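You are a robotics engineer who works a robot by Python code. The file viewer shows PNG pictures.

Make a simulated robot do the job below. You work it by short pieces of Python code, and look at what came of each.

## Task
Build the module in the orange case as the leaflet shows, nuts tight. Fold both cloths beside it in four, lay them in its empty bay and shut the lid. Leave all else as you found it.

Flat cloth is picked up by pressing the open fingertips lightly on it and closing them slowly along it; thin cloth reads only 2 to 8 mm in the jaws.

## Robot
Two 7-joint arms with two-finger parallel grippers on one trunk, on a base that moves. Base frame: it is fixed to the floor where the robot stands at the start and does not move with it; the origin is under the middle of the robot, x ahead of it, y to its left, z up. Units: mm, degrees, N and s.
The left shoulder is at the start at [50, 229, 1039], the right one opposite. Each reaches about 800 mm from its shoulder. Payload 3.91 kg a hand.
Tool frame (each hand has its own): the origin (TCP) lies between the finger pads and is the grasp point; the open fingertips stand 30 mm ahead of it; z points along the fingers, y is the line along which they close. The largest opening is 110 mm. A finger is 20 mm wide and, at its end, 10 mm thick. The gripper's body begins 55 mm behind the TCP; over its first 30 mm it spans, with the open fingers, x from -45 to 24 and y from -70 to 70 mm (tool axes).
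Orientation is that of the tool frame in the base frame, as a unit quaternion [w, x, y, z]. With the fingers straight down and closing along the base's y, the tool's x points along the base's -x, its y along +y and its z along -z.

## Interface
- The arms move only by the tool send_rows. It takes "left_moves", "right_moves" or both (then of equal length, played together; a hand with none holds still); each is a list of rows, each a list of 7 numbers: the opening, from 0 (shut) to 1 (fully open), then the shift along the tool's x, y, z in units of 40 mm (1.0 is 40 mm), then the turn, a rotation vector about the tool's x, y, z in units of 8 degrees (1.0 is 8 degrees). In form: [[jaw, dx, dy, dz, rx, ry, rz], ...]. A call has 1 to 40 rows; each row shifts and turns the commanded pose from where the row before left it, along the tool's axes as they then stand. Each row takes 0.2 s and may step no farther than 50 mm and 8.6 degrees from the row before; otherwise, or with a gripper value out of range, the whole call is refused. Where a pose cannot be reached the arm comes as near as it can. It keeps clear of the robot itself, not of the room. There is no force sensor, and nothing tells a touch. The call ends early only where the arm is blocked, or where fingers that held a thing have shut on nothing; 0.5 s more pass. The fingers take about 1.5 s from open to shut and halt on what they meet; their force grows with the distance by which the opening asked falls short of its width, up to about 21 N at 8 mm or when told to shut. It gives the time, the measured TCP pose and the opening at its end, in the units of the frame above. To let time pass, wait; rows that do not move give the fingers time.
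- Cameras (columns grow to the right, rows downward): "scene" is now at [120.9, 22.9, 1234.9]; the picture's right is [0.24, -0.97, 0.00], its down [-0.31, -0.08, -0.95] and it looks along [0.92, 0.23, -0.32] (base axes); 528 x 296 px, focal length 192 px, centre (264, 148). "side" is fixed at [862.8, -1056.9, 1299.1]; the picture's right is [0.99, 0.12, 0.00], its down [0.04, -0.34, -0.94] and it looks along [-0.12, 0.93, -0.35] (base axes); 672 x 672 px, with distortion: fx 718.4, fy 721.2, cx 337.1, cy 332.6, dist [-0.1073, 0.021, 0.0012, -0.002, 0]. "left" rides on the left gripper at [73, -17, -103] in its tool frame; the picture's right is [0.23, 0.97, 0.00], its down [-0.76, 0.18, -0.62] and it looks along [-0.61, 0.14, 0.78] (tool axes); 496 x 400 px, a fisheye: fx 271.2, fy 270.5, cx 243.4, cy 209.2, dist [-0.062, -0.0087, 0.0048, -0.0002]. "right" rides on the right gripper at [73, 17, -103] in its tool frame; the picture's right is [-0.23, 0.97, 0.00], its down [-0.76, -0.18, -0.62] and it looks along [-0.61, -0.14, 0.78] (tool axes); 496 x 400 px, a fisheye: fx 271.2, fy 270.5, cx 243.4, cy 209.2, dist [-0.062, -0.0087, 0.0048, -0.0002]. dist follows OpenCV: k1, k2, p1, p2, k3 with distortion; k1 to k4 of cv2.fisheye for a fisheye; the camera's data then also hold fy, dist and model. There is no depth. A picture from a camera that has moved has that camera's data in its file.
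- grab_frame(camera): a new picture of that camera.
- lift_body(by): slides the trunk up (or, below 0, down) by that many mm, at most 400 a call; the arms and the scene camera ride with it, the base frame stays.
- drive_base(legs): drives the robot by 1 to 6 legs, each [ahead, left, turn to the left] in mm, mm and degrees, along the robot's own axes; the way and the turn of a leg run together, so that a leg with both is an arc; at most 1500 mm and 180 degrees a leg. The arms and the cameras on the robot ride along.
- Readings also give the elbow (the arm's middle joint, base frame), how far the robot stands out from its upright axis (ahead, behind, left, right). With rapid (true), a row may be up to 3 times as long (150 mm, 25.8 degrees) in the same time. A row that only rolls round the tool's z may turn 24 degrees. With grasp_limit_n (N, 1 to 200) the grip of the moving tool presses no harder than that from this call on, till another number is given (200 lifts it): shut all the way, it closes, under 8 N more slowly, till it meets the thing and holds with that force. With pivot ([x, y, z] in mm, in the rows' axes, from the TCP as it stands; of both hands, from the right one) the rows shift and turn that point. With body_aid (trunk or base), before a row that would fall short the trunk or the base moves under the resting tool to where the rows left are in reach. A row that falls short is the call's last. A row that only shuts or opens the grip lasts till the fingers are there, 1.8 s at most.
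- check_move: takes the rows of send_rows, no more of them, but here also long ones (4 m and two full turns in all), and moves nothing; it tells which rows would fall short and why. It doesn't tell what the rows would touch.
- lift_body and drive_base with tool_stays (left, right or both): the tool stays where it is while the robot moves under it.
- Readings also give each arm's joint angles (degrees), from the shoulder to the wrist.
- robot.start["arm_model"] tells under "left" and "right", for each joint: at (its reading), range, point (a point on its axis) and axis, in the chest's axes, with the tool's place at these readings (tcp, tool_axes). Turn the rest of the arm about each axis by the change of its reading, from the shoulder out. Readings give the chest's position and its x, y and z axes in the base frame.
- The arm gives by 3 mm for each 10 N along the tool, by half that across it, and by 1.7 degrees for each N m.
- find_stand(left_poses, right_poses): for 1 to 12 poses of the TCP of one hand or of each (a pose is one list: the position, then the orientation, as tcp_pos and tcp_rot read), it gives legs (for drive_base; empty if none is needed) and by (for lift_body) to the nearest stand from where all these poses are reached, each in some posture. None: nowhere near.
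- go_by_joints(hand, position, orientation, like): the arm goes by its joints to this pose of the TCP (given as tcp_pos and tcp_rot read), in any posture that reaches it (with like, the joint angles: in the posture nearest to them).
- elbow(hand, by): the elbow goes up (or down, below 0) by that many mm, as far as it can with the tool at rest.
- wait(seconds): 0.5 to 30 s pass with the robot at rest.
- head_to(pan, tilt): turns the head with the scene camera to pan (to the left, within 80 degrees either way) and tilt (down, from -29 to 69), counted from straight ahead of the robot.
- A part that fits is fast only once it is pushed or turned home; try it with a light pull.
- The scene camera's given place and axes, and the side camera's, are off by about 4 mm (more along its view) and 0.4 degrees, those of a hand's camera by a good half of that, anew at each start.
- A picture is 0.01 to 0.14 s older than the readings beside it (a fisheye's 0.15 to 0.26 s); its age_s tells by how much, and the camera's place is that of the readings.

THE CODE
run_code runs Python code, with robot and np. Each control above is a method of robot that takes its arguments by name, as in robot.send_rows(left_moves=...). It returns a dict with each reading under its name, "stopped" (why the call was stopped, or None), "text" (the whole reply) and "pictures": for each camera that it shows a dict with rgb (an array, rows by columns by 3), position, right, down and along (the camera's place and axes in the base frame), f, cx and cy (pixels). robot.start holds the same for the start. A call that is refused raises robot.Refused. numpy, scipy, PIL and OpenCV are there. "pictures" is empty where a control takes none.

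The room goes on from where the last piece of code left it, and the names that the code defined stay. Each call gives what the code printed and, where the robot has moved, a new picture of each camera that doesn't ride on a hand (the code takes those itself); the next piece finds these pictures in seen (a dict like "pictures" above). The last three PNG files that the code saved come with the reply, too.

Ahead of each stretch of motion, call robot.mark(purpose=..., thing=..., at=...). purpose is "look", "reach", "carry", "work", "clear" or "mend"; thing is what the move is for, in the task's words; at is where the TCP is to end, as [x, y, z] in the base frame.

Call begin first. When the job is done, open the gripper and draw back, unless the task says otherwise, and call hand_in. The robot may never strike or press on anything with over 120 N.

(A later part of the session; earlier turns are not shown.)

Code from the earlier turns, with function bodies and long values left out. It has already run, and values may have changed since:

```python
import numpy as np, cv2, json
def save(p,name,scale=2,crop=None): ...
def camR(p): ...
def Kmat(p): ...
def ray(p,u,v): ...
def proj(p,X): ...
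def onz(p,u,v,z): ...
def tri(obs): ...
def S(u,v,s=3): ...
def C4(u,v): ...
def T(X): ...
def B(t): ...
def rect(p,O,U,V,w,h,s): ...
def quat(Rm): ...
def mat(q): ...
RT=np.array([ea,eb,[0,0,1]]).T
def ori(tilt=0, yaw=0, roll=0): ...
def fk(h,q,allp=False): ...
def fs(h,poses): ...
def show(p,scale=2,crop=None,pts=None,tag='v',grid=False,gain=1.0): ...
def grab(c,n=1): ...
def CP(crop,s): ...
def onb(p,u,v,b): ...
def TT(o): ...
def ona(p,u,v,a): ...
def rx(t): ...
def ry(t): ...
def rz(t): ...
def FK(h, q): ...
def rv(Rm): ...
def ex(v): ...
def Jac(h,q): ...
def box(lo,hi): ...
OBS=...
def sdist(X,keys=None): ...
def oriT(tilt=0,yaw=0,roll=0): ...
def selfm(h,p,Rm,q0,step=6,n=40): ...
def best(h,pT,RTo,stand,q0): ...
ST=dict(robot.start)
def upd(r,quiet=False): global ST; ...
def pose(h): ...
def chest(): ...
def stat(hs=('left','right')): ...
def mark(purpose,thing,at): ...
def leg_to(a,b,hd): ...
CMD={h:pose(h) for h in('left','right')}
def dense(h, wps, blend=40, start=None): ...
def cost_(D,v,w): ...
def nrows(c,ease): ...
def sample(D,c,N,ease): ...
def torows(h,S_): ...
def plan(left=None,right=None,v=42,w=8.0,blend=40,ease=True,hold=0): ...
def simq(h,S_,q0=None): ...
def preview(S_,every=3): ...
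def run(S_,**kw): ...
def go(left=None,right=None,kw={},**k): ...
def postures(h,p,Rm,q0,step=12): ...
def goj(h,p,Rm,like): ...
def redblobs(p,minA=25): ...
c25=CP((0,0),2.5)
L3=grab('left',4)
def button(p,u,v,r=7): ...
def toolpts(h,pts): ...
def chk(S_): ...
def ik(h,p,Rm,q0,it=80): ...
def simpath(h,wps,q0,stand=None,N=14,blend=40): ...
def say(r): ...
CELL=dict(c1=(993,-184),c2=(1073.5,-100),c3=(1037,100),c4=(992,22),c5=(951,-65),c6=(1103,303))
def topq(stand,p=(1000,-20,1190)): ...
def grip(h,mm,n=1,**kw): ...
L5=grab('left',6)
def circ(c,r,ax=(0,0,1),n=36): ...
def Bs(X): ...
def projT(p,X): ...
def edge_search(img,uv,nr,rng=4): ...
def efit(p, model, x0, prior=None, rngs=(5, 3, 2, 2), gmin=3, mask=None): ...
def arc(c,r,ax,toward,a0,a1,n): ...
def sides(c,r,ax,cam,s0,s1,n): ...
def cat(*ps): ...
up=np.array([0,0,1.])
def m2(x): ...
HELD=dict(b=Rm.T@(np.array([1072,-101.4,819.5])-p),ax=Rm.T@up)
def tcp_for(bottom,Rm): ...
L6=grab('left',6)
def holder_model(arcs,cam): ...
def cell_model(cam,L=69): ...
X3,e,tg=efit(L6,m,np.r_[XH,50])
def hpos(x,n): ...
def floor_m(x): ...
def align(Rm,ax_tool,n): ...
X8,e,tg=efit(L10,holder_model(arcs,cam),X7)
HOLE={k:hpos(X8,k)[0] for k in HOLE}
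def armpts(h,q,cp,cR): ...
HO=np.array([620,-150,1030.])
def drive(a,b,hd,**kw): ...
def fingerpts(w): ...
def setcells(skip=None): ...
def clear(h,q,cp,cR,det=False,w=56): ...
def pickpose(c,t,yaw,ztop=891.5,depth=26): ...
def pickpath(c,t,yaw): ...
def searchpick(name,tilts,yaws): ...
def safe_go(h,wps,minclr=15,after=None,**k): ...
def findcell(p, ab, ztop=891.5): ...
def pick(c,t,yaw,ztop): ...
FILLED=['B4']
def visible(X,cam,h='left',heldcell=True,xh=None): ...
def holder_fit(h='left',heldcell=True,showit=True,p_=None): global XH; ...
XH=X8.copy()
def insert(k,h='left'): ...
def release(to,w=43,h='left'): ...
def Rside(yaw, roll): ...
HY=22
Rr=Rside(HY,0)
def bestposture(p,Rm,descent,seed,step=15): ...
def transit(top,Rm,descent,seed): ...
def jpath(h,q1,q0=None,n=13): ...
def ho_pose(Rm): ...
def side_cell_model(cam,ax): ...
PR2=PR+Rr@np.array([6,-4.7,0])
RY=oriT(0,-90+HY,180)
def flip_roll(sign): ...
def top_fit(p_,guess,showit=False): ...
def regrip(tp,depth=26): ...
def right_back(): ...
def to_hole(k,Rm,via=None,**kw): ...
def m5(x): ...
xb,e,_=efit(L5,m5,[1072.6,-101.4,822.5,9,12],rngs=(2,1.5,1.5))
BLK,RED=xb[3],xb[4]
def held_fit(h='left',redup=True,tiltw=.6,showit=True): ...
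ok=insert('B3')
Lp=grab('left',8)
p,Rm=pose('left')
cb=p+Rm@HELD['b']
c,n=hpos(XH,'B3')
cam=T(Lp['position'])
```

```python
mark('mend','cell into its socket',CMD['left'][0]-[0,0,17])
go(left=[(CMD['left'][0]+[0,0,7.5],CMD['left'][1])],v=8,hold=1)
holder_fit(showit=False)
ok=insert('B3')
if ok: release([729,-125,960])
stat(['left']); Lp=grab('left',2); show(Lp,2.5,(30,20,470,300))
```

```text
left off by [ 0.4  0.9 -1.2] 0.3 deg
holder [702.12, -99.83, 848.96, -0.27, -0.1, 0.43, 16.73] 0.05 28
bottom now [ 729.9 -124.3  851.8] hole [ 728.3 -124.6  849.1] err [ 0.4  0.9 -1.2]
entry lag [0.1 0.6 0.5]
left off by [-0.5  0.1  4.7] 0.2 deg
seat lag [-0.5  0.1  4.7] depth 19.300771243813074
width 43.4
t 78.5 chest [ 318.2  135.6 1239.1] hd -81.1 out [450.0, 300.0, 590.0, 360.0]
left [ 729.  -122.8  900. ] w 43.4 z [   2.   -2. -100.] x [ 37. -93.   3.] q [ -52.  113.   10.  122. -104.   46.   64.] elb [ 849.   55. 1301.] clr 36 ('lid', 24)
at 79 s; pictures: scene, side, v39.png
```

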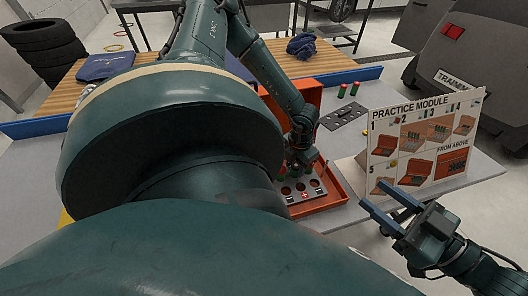

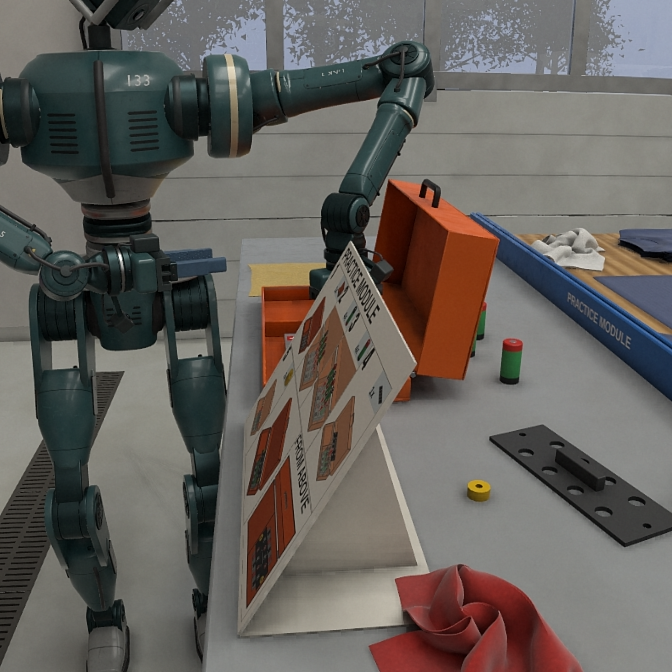

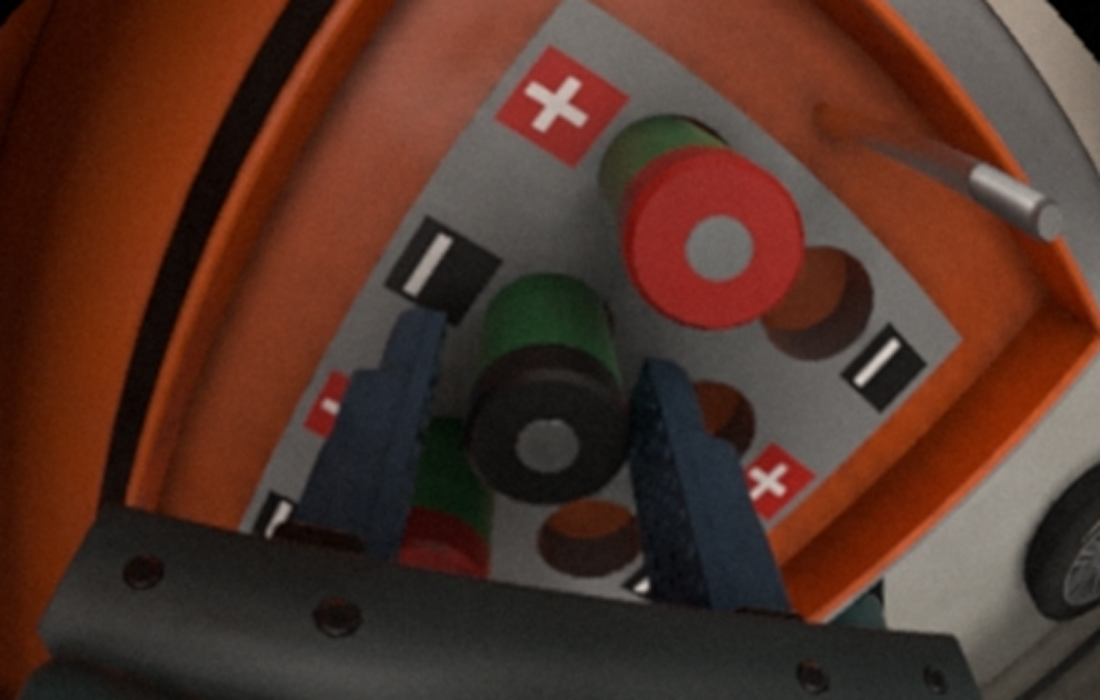

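```python
def toH(p_,x,uv):
    Rm=ex(np.radians(x[3:6])); o,d=ray(p_,*uv); o=T(o); d=RT.T@d; t=((x[:3]-o)@Rm[:,2])/(d@Rm[:,2]); return Rm.T@(o+d*t-x[:3])
X3b,e,_=efit(L6,holder_model({n:(0,345) for n in ['B1','B2','B3','F1','F2']},T(L6['position'])),X3[:7])
for uv in [(178,158),(718,213),(179,488),(627,568),(610,199),(676,213),(662,273),(597,258),(459,176),(523,184),(512,244),(449,235),(301,458),(349,466),(347,511),(299,502)]: print(toH(L6,X3b,c25(*uv)),end=' ')
print()
setcells('c5'); q0=ST['left_joint angles']; p0=CMD['left'][0]
r0=simpath('left',[(p0+[0,0,70],None),([745,-110,1190],oriT(0,-30,180))],q0)
for t in [-26,-32,-38]:
    for yaw in [0,15,30]:
        top,p2,p1,p,Rm=pickpath(CELL['c5'],t,yaw)
        r1=simpath('left',[([1005,-80,1170],oriT(t*.6,yaw,180)),([1010,p2[1],1020],Rm)],r0[0],blend=60); r2=simpath('left',[(p+[8,0,38],Rm),(p,Rm)],r1[0],blend=20)
        print(t,yaw,say(r1),'|',say(r2))
```

```text
[ 72.  100.6  -0. ] [ 71.4 -99.2  -0. ] [-72.7 100.2  -0. ] [ -71.4 -101.4   -0. ] [ 67.7 -64.1  -0. ] [ 67.9 -85.9  -0. ] [ 46.5 -86.2  -0. ] [ 46.9 -64.3  -0. ] [ 67.5 -14.4  -0. ] [ 67.6 -35.7   0. ] [ 46.6 -36.1  -0. ] [ 46.6 -14.6  -0. ] [-47.   35.3   0. ] [-46.9  14.2   0. ] [-67.8  14.7   0. ] [-67.8  36.7  -0. ] 
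-26 0 [-44. 103.   9.  48. -41.  92.  37.] e0.0 (39, 'handle', 'finger') | [-64. 111.  -5.  59. -13.  66.  26.] e6.2 (22, 'lid', 28)
-26 15 [  5.  94. -24.  54. -53.  91.  55.] e0.0 (38, 'handle', 'finger') | [  2.  86. -34.  62. -53.  73.  56.] e0.0 (1, 'handle', 9)
-26 30 [ 20. 101. -51.  61. -40.  80.  64.] e0.0 (36, 'handle', 'finger') | [ 17.  92. -58.  68. -40.  61.  64.] e0.0 (8, 'lid', 28)
-32 0 [-62. 107.  15.  37. -28.  98.  30.] e0.0 (39, 'handle', 'finger') | [-64.  91.  37.  52. -58.  76.  46.] e52.5 (33, 'lid', 28)
-32 15 [  5.  84.  -5.  46. -69. 105.  56.] e0.0 (38, 'handle', 'finger') | [ -5.  75.  -7.  54. -68.  88.  56.] e0.0 (-11, 'handle', 9)
-32 30 [ 20.  99. -52.  56. -35.  85.  60.] e0.0 (35, 'handle', 'finger') | [ 17.  90. -59.  62. -34.  67.  58.] e0.0 (10, 'handle', 9)
-38 0 [-64. 107.  22.  28. -32. 103.  29.] e50.4 (39, 'handle', 'finger') | [-61.  77.  36.  64. -50.  98.  50.] e341.5 (-21, 'lid', 'finger')
-38 15 [-57. 101.  13.  37. -24.  99.  40.] e0.0 (37, 'handle', 'finger') | [-64.  98.  12.  57. -22.  73.  40.] e109.9 (19, 'lid', 28)
-38 30 [ 20.  97. -53.  49. -30.  91.  56.] e0.0 (35, 'handle', 'finger') | [ 17.  86. -58.  55. -29.  74.  54.] e0.0 (5, 'handle', 9)
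at 79 s; pictures: none, as the robot has not moved
```

```python
def seg(p0,p1,n): 
    p0=np.array(p0,float); p1=np.array(p1,float); t=np.linspace(.15,.85,n)[:,None]; d=(p1-p0)/np.linalg.norm(p1-p0)
    return p0+(p1-p0)*t,np.tile(d,(n,1))
_loc=[seg([72,100,0],[72,-100,0],12),seg([-72,100,0],[-72,-100,0],12),seg([72,100,0],[-72,100,0],9),seg([72,-100,0],[-72,-100,0],9)]
for s in(1,-1):
    for bb in(75,25,-25,-75):
        cs4=[[s*46.7,bb-10.8,0],[s*67.7,bb-10.8,0],[s*67.7,bb+10.8,0],[s*46.7,bb+10.8,0]]
        for i in(0,2,3): _loc.append(seg(cs4[i],cs4[(i+1)%4],3))
LOCX,LOCT=cat(*_loc)
def holder_fit(h='left',heldcell=True,showit=True,p_=None,skip=None):
    global XH
    p_=p_ or grab(h,5); cam=T(p_['position'])
    hs={k:(0,350) for k in HOLE if k not in FILLED and k!=skip}; hm=holder_model(hs,cam) if hs else None
    def full(x):
        Rm=ex(np.radians(x[3:6])); o=(x[:3]+LOCX@Rm.T,LOCT@Rm.T)
        return cat(hm(x),o) if hm else o
    x=XH.copy(); x[6]=16.73
    for rngs in[(4,3),(2,1.5,1.5)]:
        X=full(x)[0]; uv=projT(p_,X); vis=visible(X,cam,h,heldcell,x)&(np.hypot(uv[:,0]-245,uv[:,1]-205)<262)&(uv[:,0]>6)&(uv[:,0]<490)&(uv[:,1]>6)
        m=lambda x:tuple(a[vis] for a in full(x))
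        x,e,tg=efit(p_,m,x,prior=lambda x:np.r_[(x[6]-16.73)*30,x[3:5]*.4,(x[5]-.5)*.5],rngs=rngs)
    XH=x; print('holder',np.round(x,2).tolist(),e,int(vis.sum()))
    if showit: show(p_,2,(30,20,470,300),pts=projT(p_,m(x)[0]))
    return p_
holder_fit(showit=False)
setcells('c4')
for t in [-8,-12,-16]:
    for yaw in [0,15]:
        top,p2,p1,p,Rm=pickpath(CELL['c4'],t,yaw)
        r1=simpath('left',[([1015,-20,1190],oriT(t*.6,yaw,180)),([1015,p2[1],1010],Rm)],r0[0],blend=60); r2=simpath('left',[(p+[4,0,38],Rm),(p,Rm)],r1[0],blend=20)
        print(t,yaw,say(r1),'|',say(r2))
```

```text
holder [699.84, -99.22, 850.53, -0.12, -0.86, 0.5, 16.73] 0.19 65
-8 0 [ 32. 110. -66.  77. -58.  70.  44.] e0.0 (37, 'lid', 28) | [ 30. 101. -77.  77. -57.  54.  44.] e0.0 (25, 'lid', 13)
-8 15 [ 32. 112. -68.  78. -55.  67.  57.] e0.0 (30, 'lid', 28) | [ 30. 102. -78.  77. -55.  52.  57.] e0.0 (25, 'lid', 13)
-12 0 [ 31. 108. -65.  73. -55.  74.  41.] e0.0 (41, 'lid', 28) | [ 28.  99. -75.  72. -53.  59.  40.] e0.0 (29, 'handle', 11)
-12 15 [ 33. 110. -68.  74. -51.  71.  53.] e0.0 (35, 'lid', 28) | [ 31. 100. -79.  73. -49.  56.  52.] e0.0 (31, 'lid', 13)
-16 0 [ 29. 106. -63.  68. -52.  79.  38.] e0.0 (46, 'lid', 28) | [ 27.  96. -73.  67. -49.  64.  36.] e0.0 (32, 'handle', 10)
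-16 15 [ 33. 109. -69.  70. -48.  75.  50.] e0.0 (39, 'lid', 28) | [ 31.  98. -79.  68. -44.  60.  47.] e0.0 (35, 'lid', 12)
at 79 s; pictures: none, as the robot has not moved
```

```python
top,p2,p1,p,Rm=pickpath(CELL['c4'],-15,12)
mark('reach','cell',p)
ok=safe_go('left',[(p0+[0,0,70],None),([745,-110,1195],oriT(0,-30,180),54),([1015,-20,1195],oriT(-9,12,180)),([1015,p[1]+4,1000],Rm)],after=[(p+[4,0,38],Rm),(p,Rm)],blend=[25,60,60,0],hold=1)
if ok:
    Lp=grab('left',3); x,e,m=findcell(Lp,CELL['c4'],889); print(x,e); show(Lp,2,pts=projT(Lp,m(x)[0]))
    print(say(simpath('left',[(p+[4,0,38],Rm),(p,Rm)],ST['left_joint angles'])))
```

```text
sim [ 32. 108. -68.  71. -49.  73.  48.] e0.0 (39, 'lid', 28)
after [ 30.  98. -78.  69. -46.  60.  46.] e0.0 (34, 'lid', 12)
t 82.8 chest [ 318.3  135.6 1239.3] hd -81.1 out [450.0, 300.0, 800.0, 360.0]
left [1015.1   28.3 1000.5] w 54.4 z [-25.  -5. -97.] x [ 94.  21. -26.] q [ 29. 108. -68.  71. -48.  72.  48.] elb [ 844.  200. 1313.] clr 40 ('lid', 28)
[993.1  21.8 888.8] 0.16
[ 28.  98. -76.  69. -46.  60.  46.] e0.0 (35, 'lid', 12)
at 83 s; pictures: scene, side, v40.png
```

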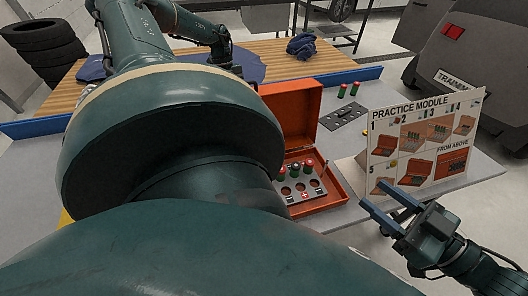

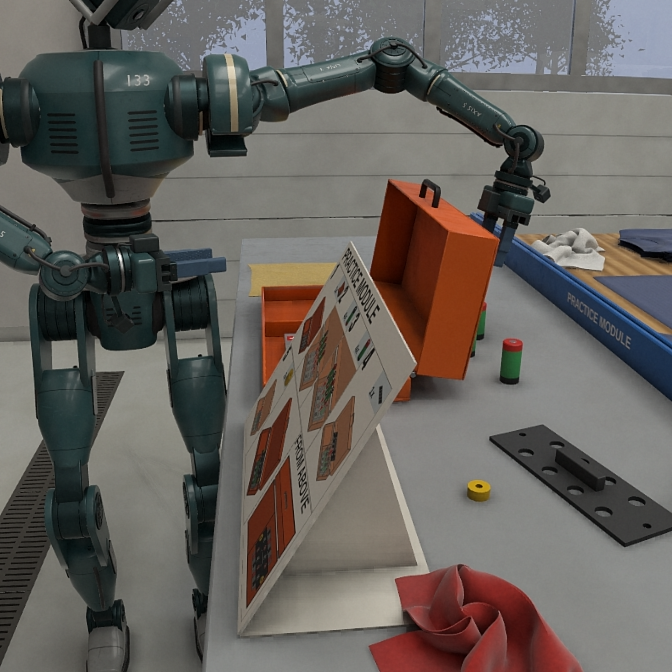

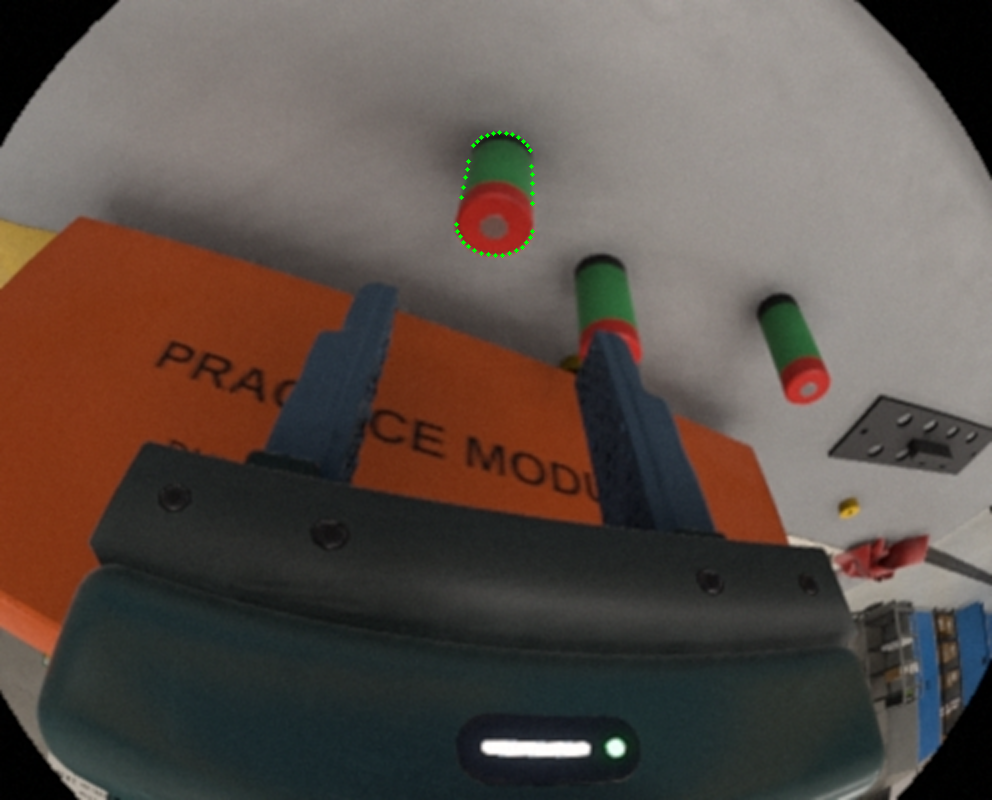

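```python
pick(x[:2],-15,12,889.5); del CELL['c4']; setcells()
def ho_pose(Rm):
    yaw=np.degrees(np.arctan2(Rm[1,1],Rm[0,1]))+90      # heading of the camera side
    Rq=rz(np.radians(-90+HY-yaw))@Rm; Rq=align(Rq,HELD['ax'],up)
    return tcp_for(HO-[0,0,34.2],Rq),Rq
Rp=CMD['left'][1]; ph,Rq=ho_pose(Rp); p=CMD['left'][0]
wl=[(p+[8,0,60],Rp),([1010,p[1]-20,1230],rz(np.radians(-15))@Rp),([760,-80,1230],rz(np.radians(-60))@Rp),(ph+[15,10,70],Rq),(ph,Rq)]
mark('carry','cell, to turn it over',ph)
ok=safe_go('left',wl,blend=[20,70,70,30,0],hold=1)
Lp=grab('left',3); pr_,Rr_=pose('right'); w=ST['right_width']/2
show(Lp,2,pts=projT(Lp,pr_+np.array([[x,y,30] for x in(-10,10) for y in(-w,w)])@Rr_.T))
```

```text
left off by [ 0.6  1.7 -0.2] 0.2 deg
left width 31.3
held [ -4.2   4.2 -23.6   1.1] 0.14 tool [11.8  1.6 70.6] [-23.4  -0.7 -97.2]
t 85.2 chest [ 318.4  135.6 1239.3] hd -81.1 out [450.0, 300.0, 780.0, 360.0]
left [997.5  24.9 893.5] w 31.3 z [-25.  -5. -97.] x [ 94.  20. -26.] q [ 26.  98. -76.  69. -45.  59.  45.] elb [ 857.  175. 1265.] clr 34 ('lid', 12)
sim [-34. 138.  21. 122. -51.  61.  53.] e0.0 (33, 'lid', 28)
t 90.0 chest [ 318.6  135.5 1238.4] hd -81.1 out [450.0, 300.0, 520.0, 360.0]
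left [ 623.4 -153.2 1067.2] w 31.3 z [ -8.  22. -97.] x [ 37. -90. -23.] q [-36. 134.  25. 123. -54.  65.  56.] elb [ 790.   13. 1407.] clr 66 ('leaf', 36)
at 90 s; pictures: scene, side, v41.png, v42.png
```

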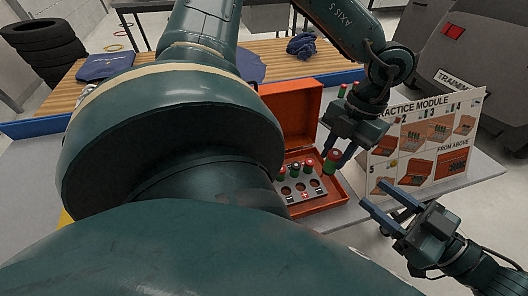

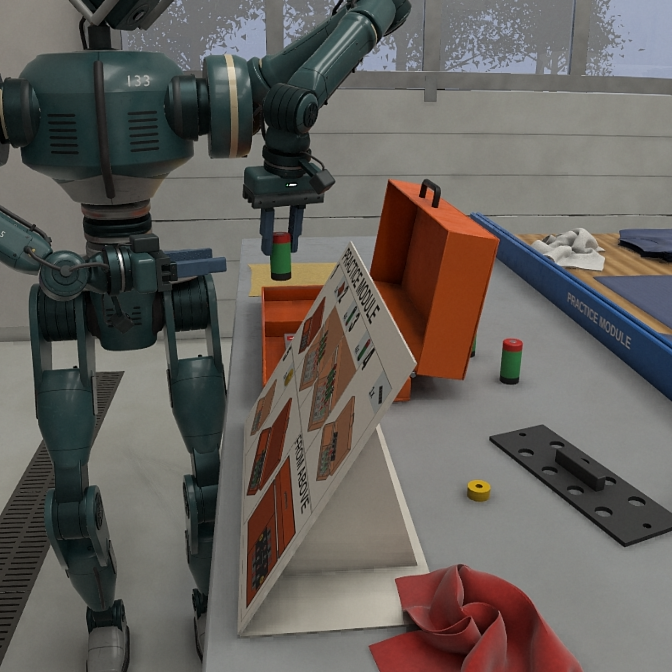

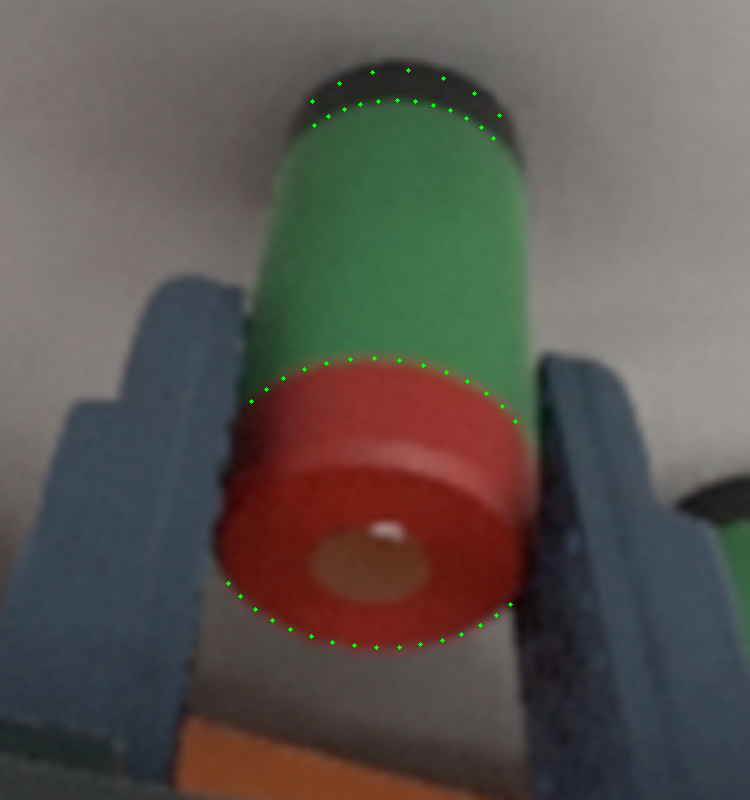

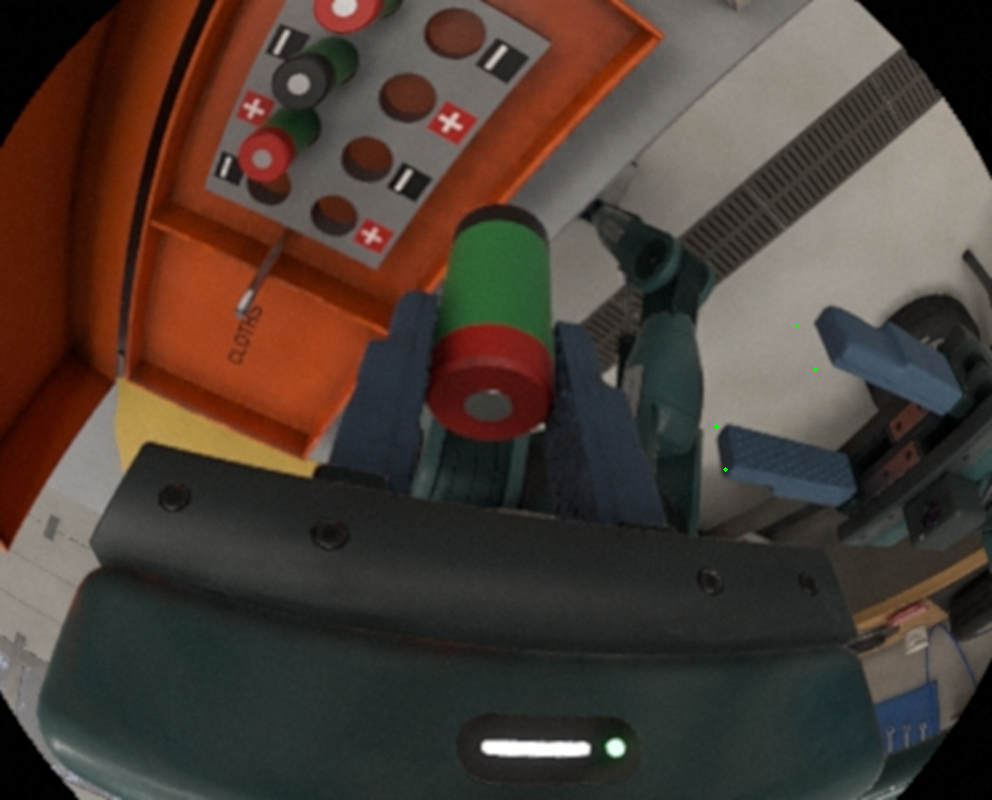

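```python
Lc=grab('left',6); cam=T(Lc['position']); p,Rm=pose('left')
def mc(x):
    ax=np.array([np.sin(x[2]/100),-0.007,-np.cos(x[2]/100)]); top=np.array([x[0],x[3],x[1]]); c=p+Rm@(top-ax*x[6]); ax=Rm@ax
    return cat(arc(c,16,ax,cam,-55,55,12),arc(c+ax*x[4],16,ax,cam,-50,50,12),arc(c+ax*(x[6]-x[5]),16,ax,cam,-55,55,14),arc(c+ax*x[6],16,ax,cam,115,245,16),sides(c,16,ax,cam,12,36,6))
for L_ in [68.3,69.5,71]:
    xb,e,_=efit(Lc,mc,[-4.2,4.2,-25,1.1,10,10.5,L_],prior=lambda x:[(x[2]+26)*.5,(x[6]-L_)*3],rngs=(2.5,2,1.5)); print(np.round(xb,2).tolist(),e)
PR3=PR2-[0,0,5.4]
def right_take():
    Rm=CMD['right'][1]; mark('reach','cell, to turn it over',PR3)
    go(right=[(PR3-Rr[:,2]*55,Rm,56),(PR3,Rm,54)],v=32,blend=20); grip('right',0,2); stat()
    return 29<ST['right_width']<33.5
if right_take():
    flip_roll(-1); Lp=grab('left',5); tp=top_fit(Lp,HO+[0,0,35],True)
```

```text
[-3.88, 2.98, -25.56, 0.74, 10.11, 10.71, 68.34] 0.14
[-3.89, 3.01, -24.62, 0.83, 10.45, 10.7, 69.5] 0.15
[-3.57, 2.9, -22.96, 0.89, 10.95, 10.33, 70.96] 0.13
right width 31.1
t 92.3 chest [ 318.5  135.5 1238.7] hd -81.1 out [450.0, 300.0, 520.0, 300.0]
left [ 622.7 -152.3 1067.4] w 31.3 z [ -8.  22. -97.] x [ 37. -90. -24.] q [-36. 134.  25. 123. -54.  65.  56.] elb [ 790.   13. 1407.] clr 67 ('leaf', 36)
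right [ 604.4 -151.5 1030.4] w 31.1 z [93. 37. -1.] x [  -1.   -0. -100.] q [  82.   -1. -120.   86.   60.   32.   20.] elb [ 171. -247. 1185.] clr 92 ('leaf', 26)
left width 54.4
t 97.2 chest [ 318.5  135.5 1238.9] hd -81.1 out [420.0, 300.0, 530.0, 300.0]
left [ 620.4 -149.  1121.8] w 54.4 z [  -0.    0. -100.] x [ 38. -93.  -0.] q [-20. 132.  24. 131. -60.  64.  64.] elb [ 789.   68. 1433.] clr 147 ('leaf', 36)
right [ 604.2 -151.1 1030.6] w 31.1 z [93. 37. -0.] x [ -0.   1. 100.] q [  60.    5.  -94.   86.   -8.   21. -113.] elb [ 132. -215. 1083.] clr 93 ('leaf', 20)
top [ 620.6 -148.2 1064.3    9. ] 0.11
at 97 s; pictures: scene, side, v43.png
```

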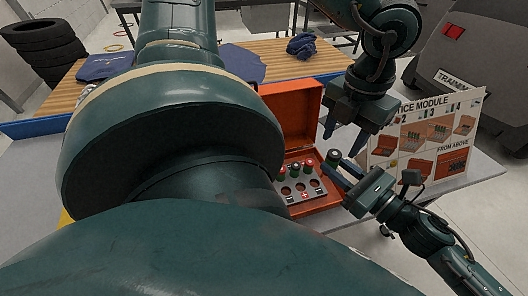

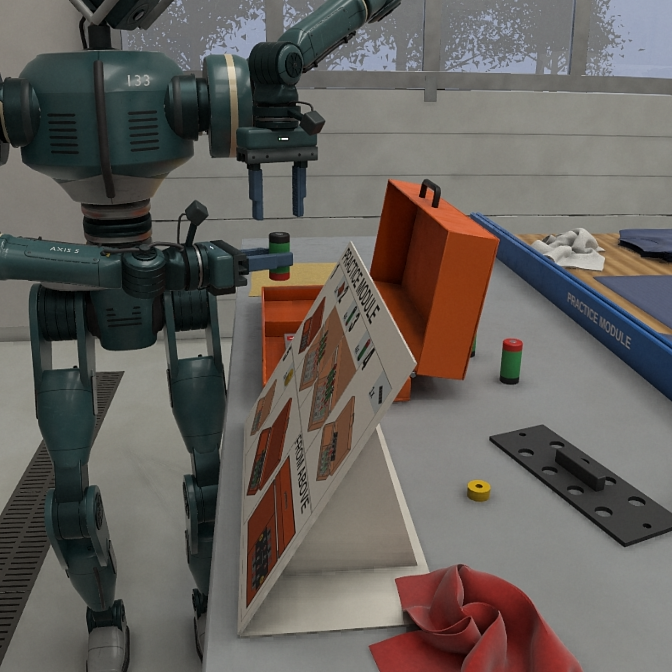

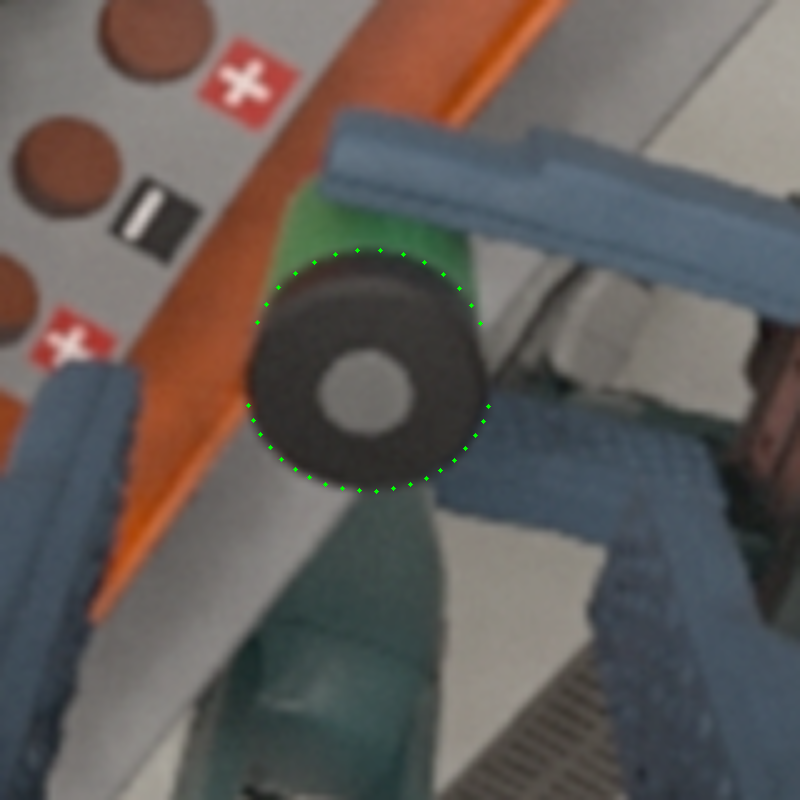

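```python
BLK,RED=10.1,10.7
def to_hole(k,Rm,via=None,hov=10,**kw):
    H,n=hpos(XH,k); Rm=align(Rm,HELD['ax'],np.array([-.005,.005,1])); hv=tcp_for(H+[0,0,hov],Rm); hi=tcp_for(H+[0,0,90],Rm)
    mark('carry','cell into its socket',hv-[0,0,hov+21])
    ok=safe_go('left',(via or [])+[(hi,Rm),(hv,Rm)],after=[(hv-[0,0,hov+22],Rm)],hold=2,**kw)
    if ok: holder_fit(skip=k)
    return ok
regrip(tp); right_back(); held_fit(redup=False,tiltw=.3)
XH=X8.copy()
ok=to_hole('B1',RY,blend=30)
p,Rm=pose('left'); print(p+Rm@HELD['b'],hpos(XH,'B1')[0])
```

```text
left width 31.7
t 99.3 chest [ 318.5  135.5 1238.9] hd -81.1 out [420.0, 300.0, 520.0, 300.0]
left [ 621.9 -148.2 1068.1] w 31.7 z [  -0.    0. -100.] x [ 38. -93.  -0.] q [-27. 133.  20. 133. -68.  55.  68.] elb [ 789.   40. 1423.] clr 102 ('leaf', 36)
right [ 604.2 -150.8 1030.7] w 31.1 z [93. 37.  0.] x [ -0.   0. 100.] q [  60.    5.  -94.   86.   -8.   21. -113.] elb [ 132. -215. 1082.] clr 94 ('leaf', 20)
right width 56.2
right off by [-1.   1.2  0.3] 0.3 deg
held [-0.6  3.7 -2.   0.8] 0.09 tool [ 0.7  1.3 72. ] [  -2.    -0.7 -100. ]
sim [  -3.  110.  -41.  137. -109.   47.   61.] e2.0 (41, 'lid', 24)
after [  -6.  103.  -41.  134. -116.   49.   63.] e0.0 (36, 'lid', 24)
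NOT MOVED
[ 621.6 -149.   995.7] [727.8 -25.7 847.8]
at 102 s; pictures: scene, side, v44.png
```

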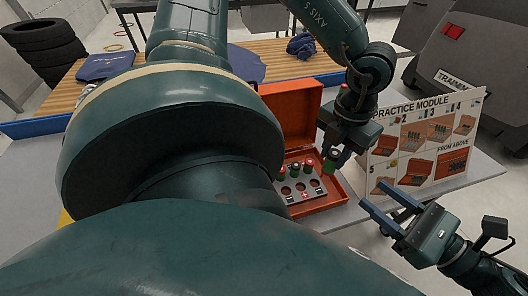

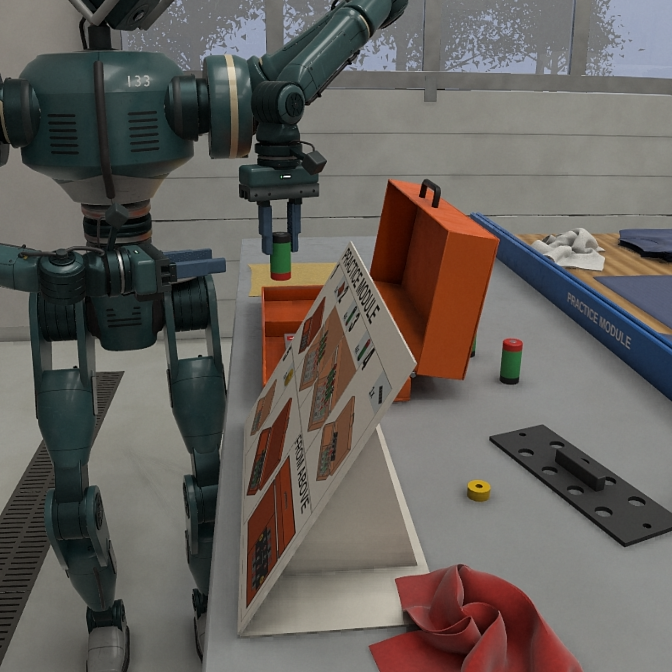

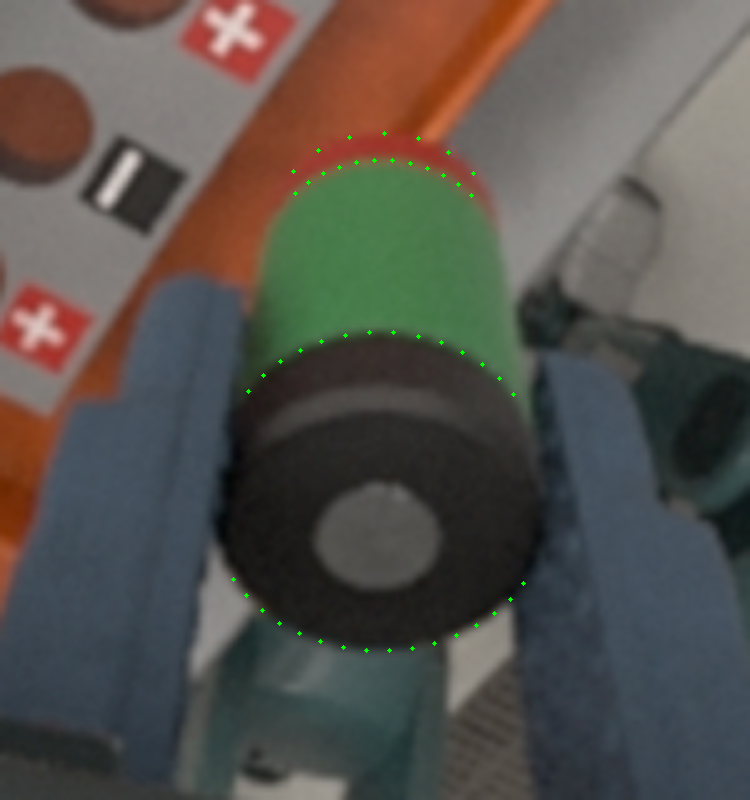

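```python
ok=to_hole('B1',RY,via=[([715,-105,1025],RY)],blend=35)
p,Rm=pose('left'); print(p+Rm@HELD['b'],hpos(XH,'B1')[0])
```

```text
sim [  -3.  110.  -40.  137. -109.   47.   61.] e0.0 (41, 'lid', 24)
after [  -7.  103.  -40.  134. -116.   49.   63.] e0.0 (36, 'lid', 24)
left off by [ 1.2  0.9 -0.5] 0.3 deg
t 103.9 chest [ 318.4  135.5 1239.4] hd -81.1 out [450.0, 300.0, 600.0, 390.0]
left [729.7 -24.7 929.3] w 31.5 z [   1.    2. -100.] x [ 38. -93.  -1.] q [  -3.  110.  -41.  137. -109.   47.   61.] elb [ 847.  146. 1334.] clr 40 ('lid', 24)
holder [702.92, -98.43, 849.53, -0.66, -0.75, 0.79, 16.73] 0.14 148
[729.3 -24.6 857.3] [727.9 -23.1 849. ]
at 104 s; pictures: scene, side, v45.png
```

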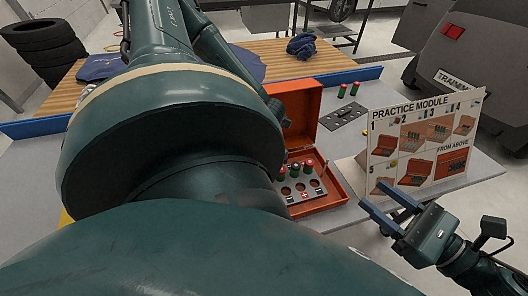

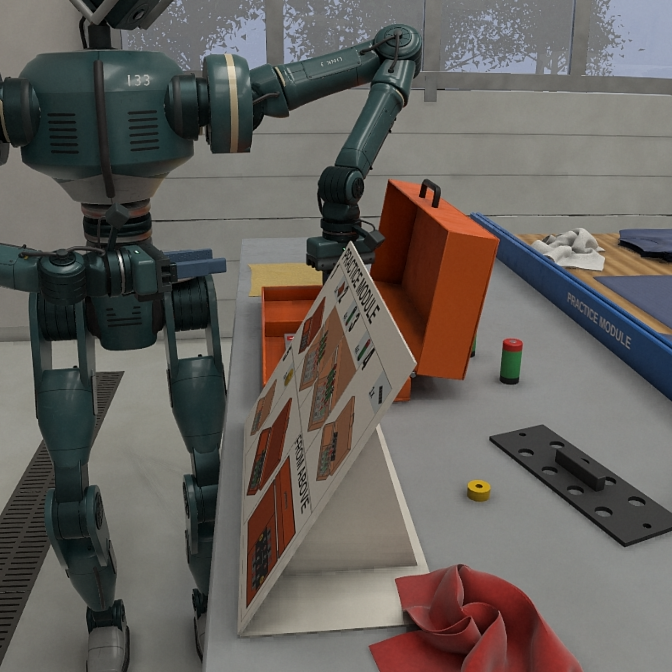

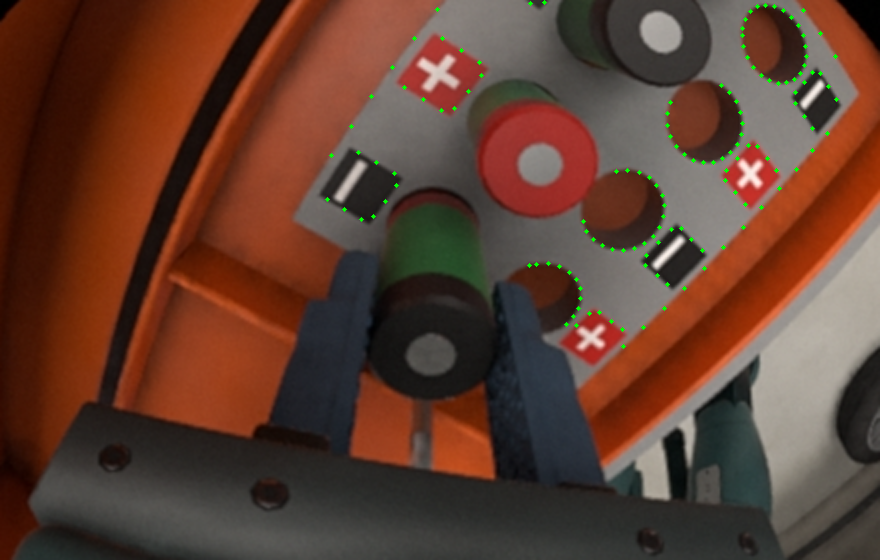

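```python
def insert(k,h='left'):
    c,n=hpos(XH,k); p,Rm=pose(h); Rc=CMD[h][1]
    cb=p+Rm@HELD['b']; cbc=CMD[h][0]+Rc@HELD['b']; err=(cb-cbc)*[1,1,0]
    dR=ex(np.cross(Rm@HELD['ax'],n)*.7); Ri=dR@Rc; print('bottom now',cb,'hole',c,'err',err)
    c=c-err
    go(**{h:[(tcp_for(c+n*4,Ri),Ri),(tcp_for(c-n*6,Ri),Ri)]},v=6,blend=0)
    lag=pose(h)[0]-CMD[h][0]; print('entry lag',lag)
    if lag[2]>2.2: print('NOT IN'); return False
    go(**{h:[(tcp_for(c-n*23.5,Ri),Ri)]},v=8)
    lag=pose(h)[0]-CMD[h][0]; print('seat lag',lag,'depth',23.5-lag[2])
    if not(0.9<lag[2]<5.5): print('CHECK'); return False
    FILLED.append(k); return True
ok=insert('B1')
if ok: release([729,-25,960])
stat(['left']); Lp=grab('left',2); show(Lp,2,(30,20,470,300))
```

```text
bottom now [729.3 -24.6 857.3] hole [727.9 -23.1 849. ] err [ 1.4  1.1 -0. ]
entry lag [ 1.   0.9 -0.1]
left off by [0.6 1.1 2.1] 0.3 deg
seat lag [0.6 1.1 2.1] depth 21.4142033499395
width 43.6
t 106.7 chest [ 318.3  135.5 1239.3] hd -81.1 out [450.0, 300.0, 600.0, 390.0]
left [727.7 -22.7 899.4] w 43.6 z [   0.    1. -100.] x [ 38. -93.  -1.] q [  -6.  104.  -42.  134. -116.   48.   64.] elb [ 857.  147. 1300.] clr 36 ('lid', 24)
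at 107 s; pictures: scene, side, v46.png
```

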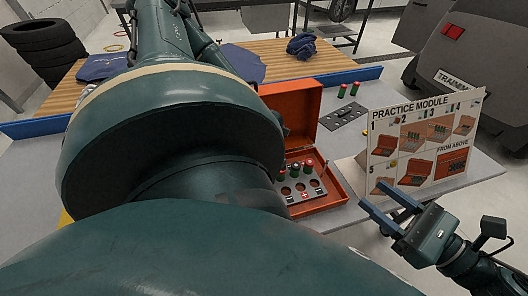

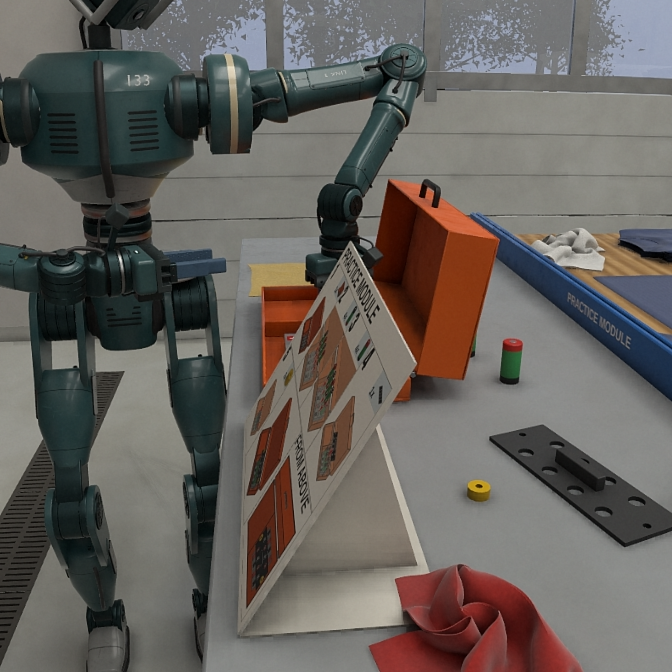

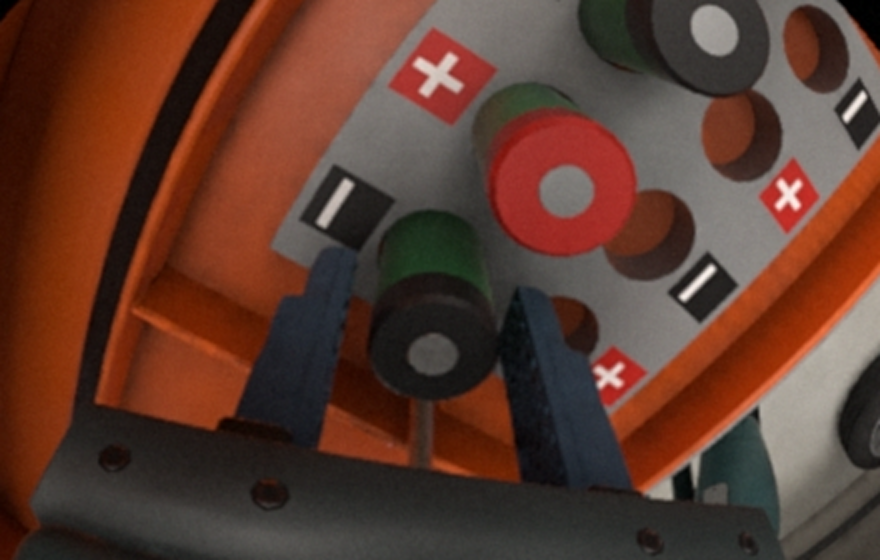

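```python
p0=CMD['left'][0]
ok=safe_go('left',[(p0+[0,0,55],None),([740,-110,1060],None),([745,-150,1200],oriT(0,-25,180),54)],blend=[20,50,0])
OBS['back']=box([711,-192,849],[745,-9,899]); OBS['studL']=box([696,15,825],[705,24,924]); OBS['studR']=box([698,-223,825],[707,-214,924])
q0=np.array(ST['left_joint angles']); cp0,cR0=chest()
for stand in [(320,30,-84,1239),(320,-10,-84,1239),(320,0,-78,1239),(320,30,-90,1239)]:
    print(stand); q=q0
    def step(name,wp,**k):
        global q
        r=simpath('left',wp,q,stand,**k); q=r[0]; print('  ',name,say(r))
    setcells('c5'); top,p2,p1,p,Rm=pickpath(CELL['c5'],-27,0)
    step('over',[([1010,-100,1190],oriT(-15,0,180)),([1005,p[1],1000],Rm)],blend=60); step('c5',[(p+[10,0,38],Rm),(p,Rm)],blend=20)
    step('out',[(p+[15,0,50],Rm),([1030,-100,1200],Rm),([760,-130,1220],Rm)],blend=50)
    H=HOLE['F1']; step('F1',[([H[0]+8,-80,1020],Rm),([H[0]+8,H[1],990],Rm),([H[0]+8,H[1],899],Rm)],blend=20)
    setcells('c1'); top,p2,p1,p,Rm=pickpath(CELL['c1'],-12,0)
    step('over',[([H[0]+8,H[1],990],None),([745,-150,1200],Rm),([1010,-180,1190],Rm),([1010,p[1],1000],Rm)],blend=50); step('c1',[(p+[4,0,38],Rm),(p,Rm)],blend=20)
print(T(onz(L3,213.5,213.3,821)),T(onz(L3,205,219,829)),T(onz(L3,222,221,829)))
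```

```text
sim [  2. 132.   2. 114. -50.  77.  75.] e0.0 (40, 'lid', 24)
t 109.6 chest [ 318.4  135.5 1239. ] hd -81.1 out [450.0, 300.0, 530.0, 390.0]
left [ 745.5 -148.9 1200.1] w 53.5 z [  -0.   -0. -100.] x [ 91. -42.   0.] q [  2. 132.   0. 114. -50.  76.  75.] elb [ 781.  144. 1448.] clr 132 ('lid', 'finger')
(320, 30, -84, 1239)
   over [ 34. 105. -76.  61. -41.  87.  29.] e0.0 (50, 'lid', 28)
   c5 [ 33. 100. -89.  68. -35.  68.  27.] e0.0 (23, 'lid', 28)
   out [ 40. 137. -42. 116. -29.  90.  75.] e0.0 (25, 'lid', 28)
   F1 [  34.  116. -102.  133.  -72.   27.   71.] e1.7 (12, 'lid', 39)
   over [  5. 101. -35.  66. -57.  76.  48.] e5.3 (13, 'studL', 'finger')
   c1 [  3.  88. -34.  62. -66.  70.  49.] e0.0 (12, 'handle', 9)
(320, -10, -84, 1239)
   over [ 43. 109. -87.  62. -42.  86.  25.] e0.0 (50, 'lid', 30)
   c5 [  43.  103. -102.   69.  -35.   68.   23.] e0.0 (23, 'lid', 30)
   out [ 46. 143. -48. 119. -30.  92.  70.] e0.0 (25, 'lid', 28)
   F1 [  49.  123. -119.  134.  -76.   32.   65.] e7.2 (12, 'lid', 37)
   over [ 44. 103. -69.  71. -63.  78.  48.] e9.6 (13, 'studL', 'finger')
   c1 [ 39.  94. -79.  67. -58.  64.  45.] e0.0 (29, 'lid', 12)
(320, 0, -78, 1239)
   over [ 24. 102. -62.  61. -45.  88.  30.] e0.0 (50, 'lid', 28)
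   c5 [ 22.  97. -73.  69. -41.  70.  29.] e0.0 (21, 'handle', 10)
   out [ 37. 134. -36. 117. -29.  90.  74.] e0.0 (25, 'lid', 28)
   F1 [ 27. 113. -94. 134. -74.  28.  71.] e3.7 (12, 'lid', 39)
   over [-19. 102. -10.  67. -57.  76.  48.] e7.2 (13, 'studL', 'finger')
   c1 [-62. 104.  13.  63. -45.  60.  42.] e0.0 (33, 'lid', 12)
(320, 30, -90, 1239)
   over [ 50. 111. -95.  60. -40.  87.  25.] e0.0 (50, 'lid', 30)
   c5 [  53.  105. -113.   68.  -33.   68.   23.] e0.0 (23, 'lid', 30)
   out [ 47. 145. -51. 117. -30.  92.  72.] e0.0 (25, 'lid', 30)
   F1 [  55.  126. -123.  133.  -76.   33.   68.] e2.8 (12, 'lid', 37)
   over [ 64. 104. -85.  67. -66.  81.  50.] e21.3 (13, 'studL', 'finger')
   c1 [  60.   96. -101.   64.  -56.   64.   44.] e0.0 (28, 'lid', 12)
[887.6 -96.9 821. ] [880.4 -85.8 829. ] [ 882.4 -111.3  829. ]
at 110 s; pictures: scene, side
```

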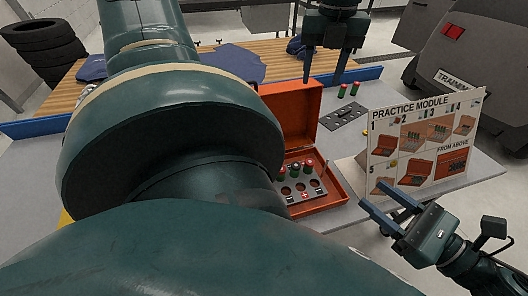

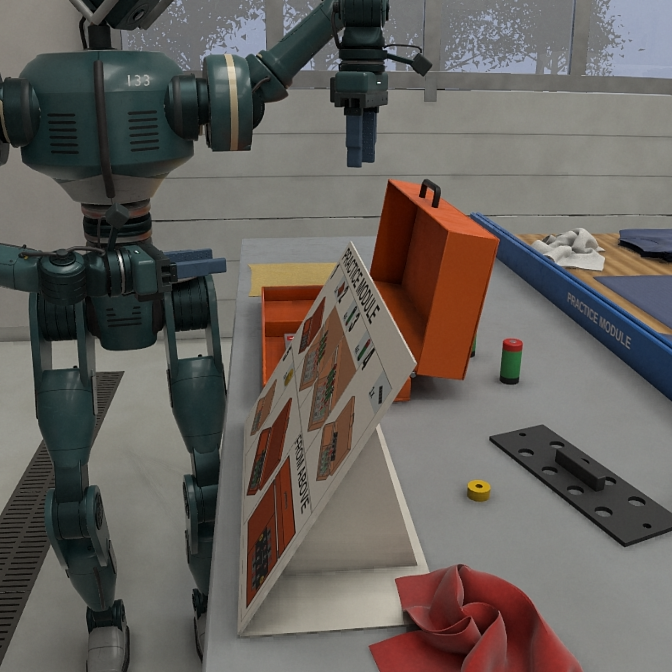

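```python
setcells('c5'); top,p2,p1,p,Rm=pickpath(CELL['c5'],-28,0)
mark('reach','cell',p)
drive(320,38,-85); stat()
ok=safe_go('left',[([1010,-110,1190],oriT(-15,0,180)),([1005,p[1],995],Rm)],after=[(p+[10,0,38],Rm),(p,Rm)],blend=60,hold=1)
if ok:
    Lp=grab('left',3); x,e,m=findcell(Lp,CELL['c5'],889); print(x,e); show(Lp,2.5,(60,20,480,300),pts=projT(Lp,m(x)[0]),grid=20)
    print(say(simpath('left',[(p+[10,0,38],Rm),(p,Rm)],ST['left_joint angles'])))
```

```text
t 111.1 chest [ 319.1   33.9 1239.1] hd -85.1 out [450.0, 300.0, 530.0, 390.0]
left [ 726.5 -278.1 1200.1] w 53.5 z [   0.    0. -100.] x [ 88. -48.   0.] q [  2. 132.   1. 114. -50.  76.  75.] elb [ 781.   12. 1448.] clr 92 ('leaf', 'finger')
right [ 480.5 -304.6 1036. ] w 56.2 z [95. 31.  0.] x [ -0.   0. 100.] q [  62.   23.  -94.   96.   -6.   29. -114.] elb [  13. -302. 1102.] clr 149 ('leaf', 'finger')
sim [ 35. 105. -79.  58. -39.  87.  27.] e0.0 (50, 'lid', 28)
after [ 34.  99. -91.  66. -33.  69.  25.] e0.0 (24, 'handle', 10)
t 114.5 chest [ 319.2   33.9 1239.1] hd -85.1 out [450.0, 300.0, 820.0, 390.0]
left [1005.   -65.1  995.2] w 53.5 z [-47.  -0. -88.] x [ 88.   0. -47.] q [ 33. 105. -78.  58. -39.  87.  27.] elb [ 852.   60. 1292.] clr 51 ('lid', 30)
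[950.1 -63.2 888.9] 0.19
[ 31.  99. -90.  66. -32.  69.  25.] e0.0 (24, 'handle', 10)
at 114 s; pictures: scene, side, v47.png
```

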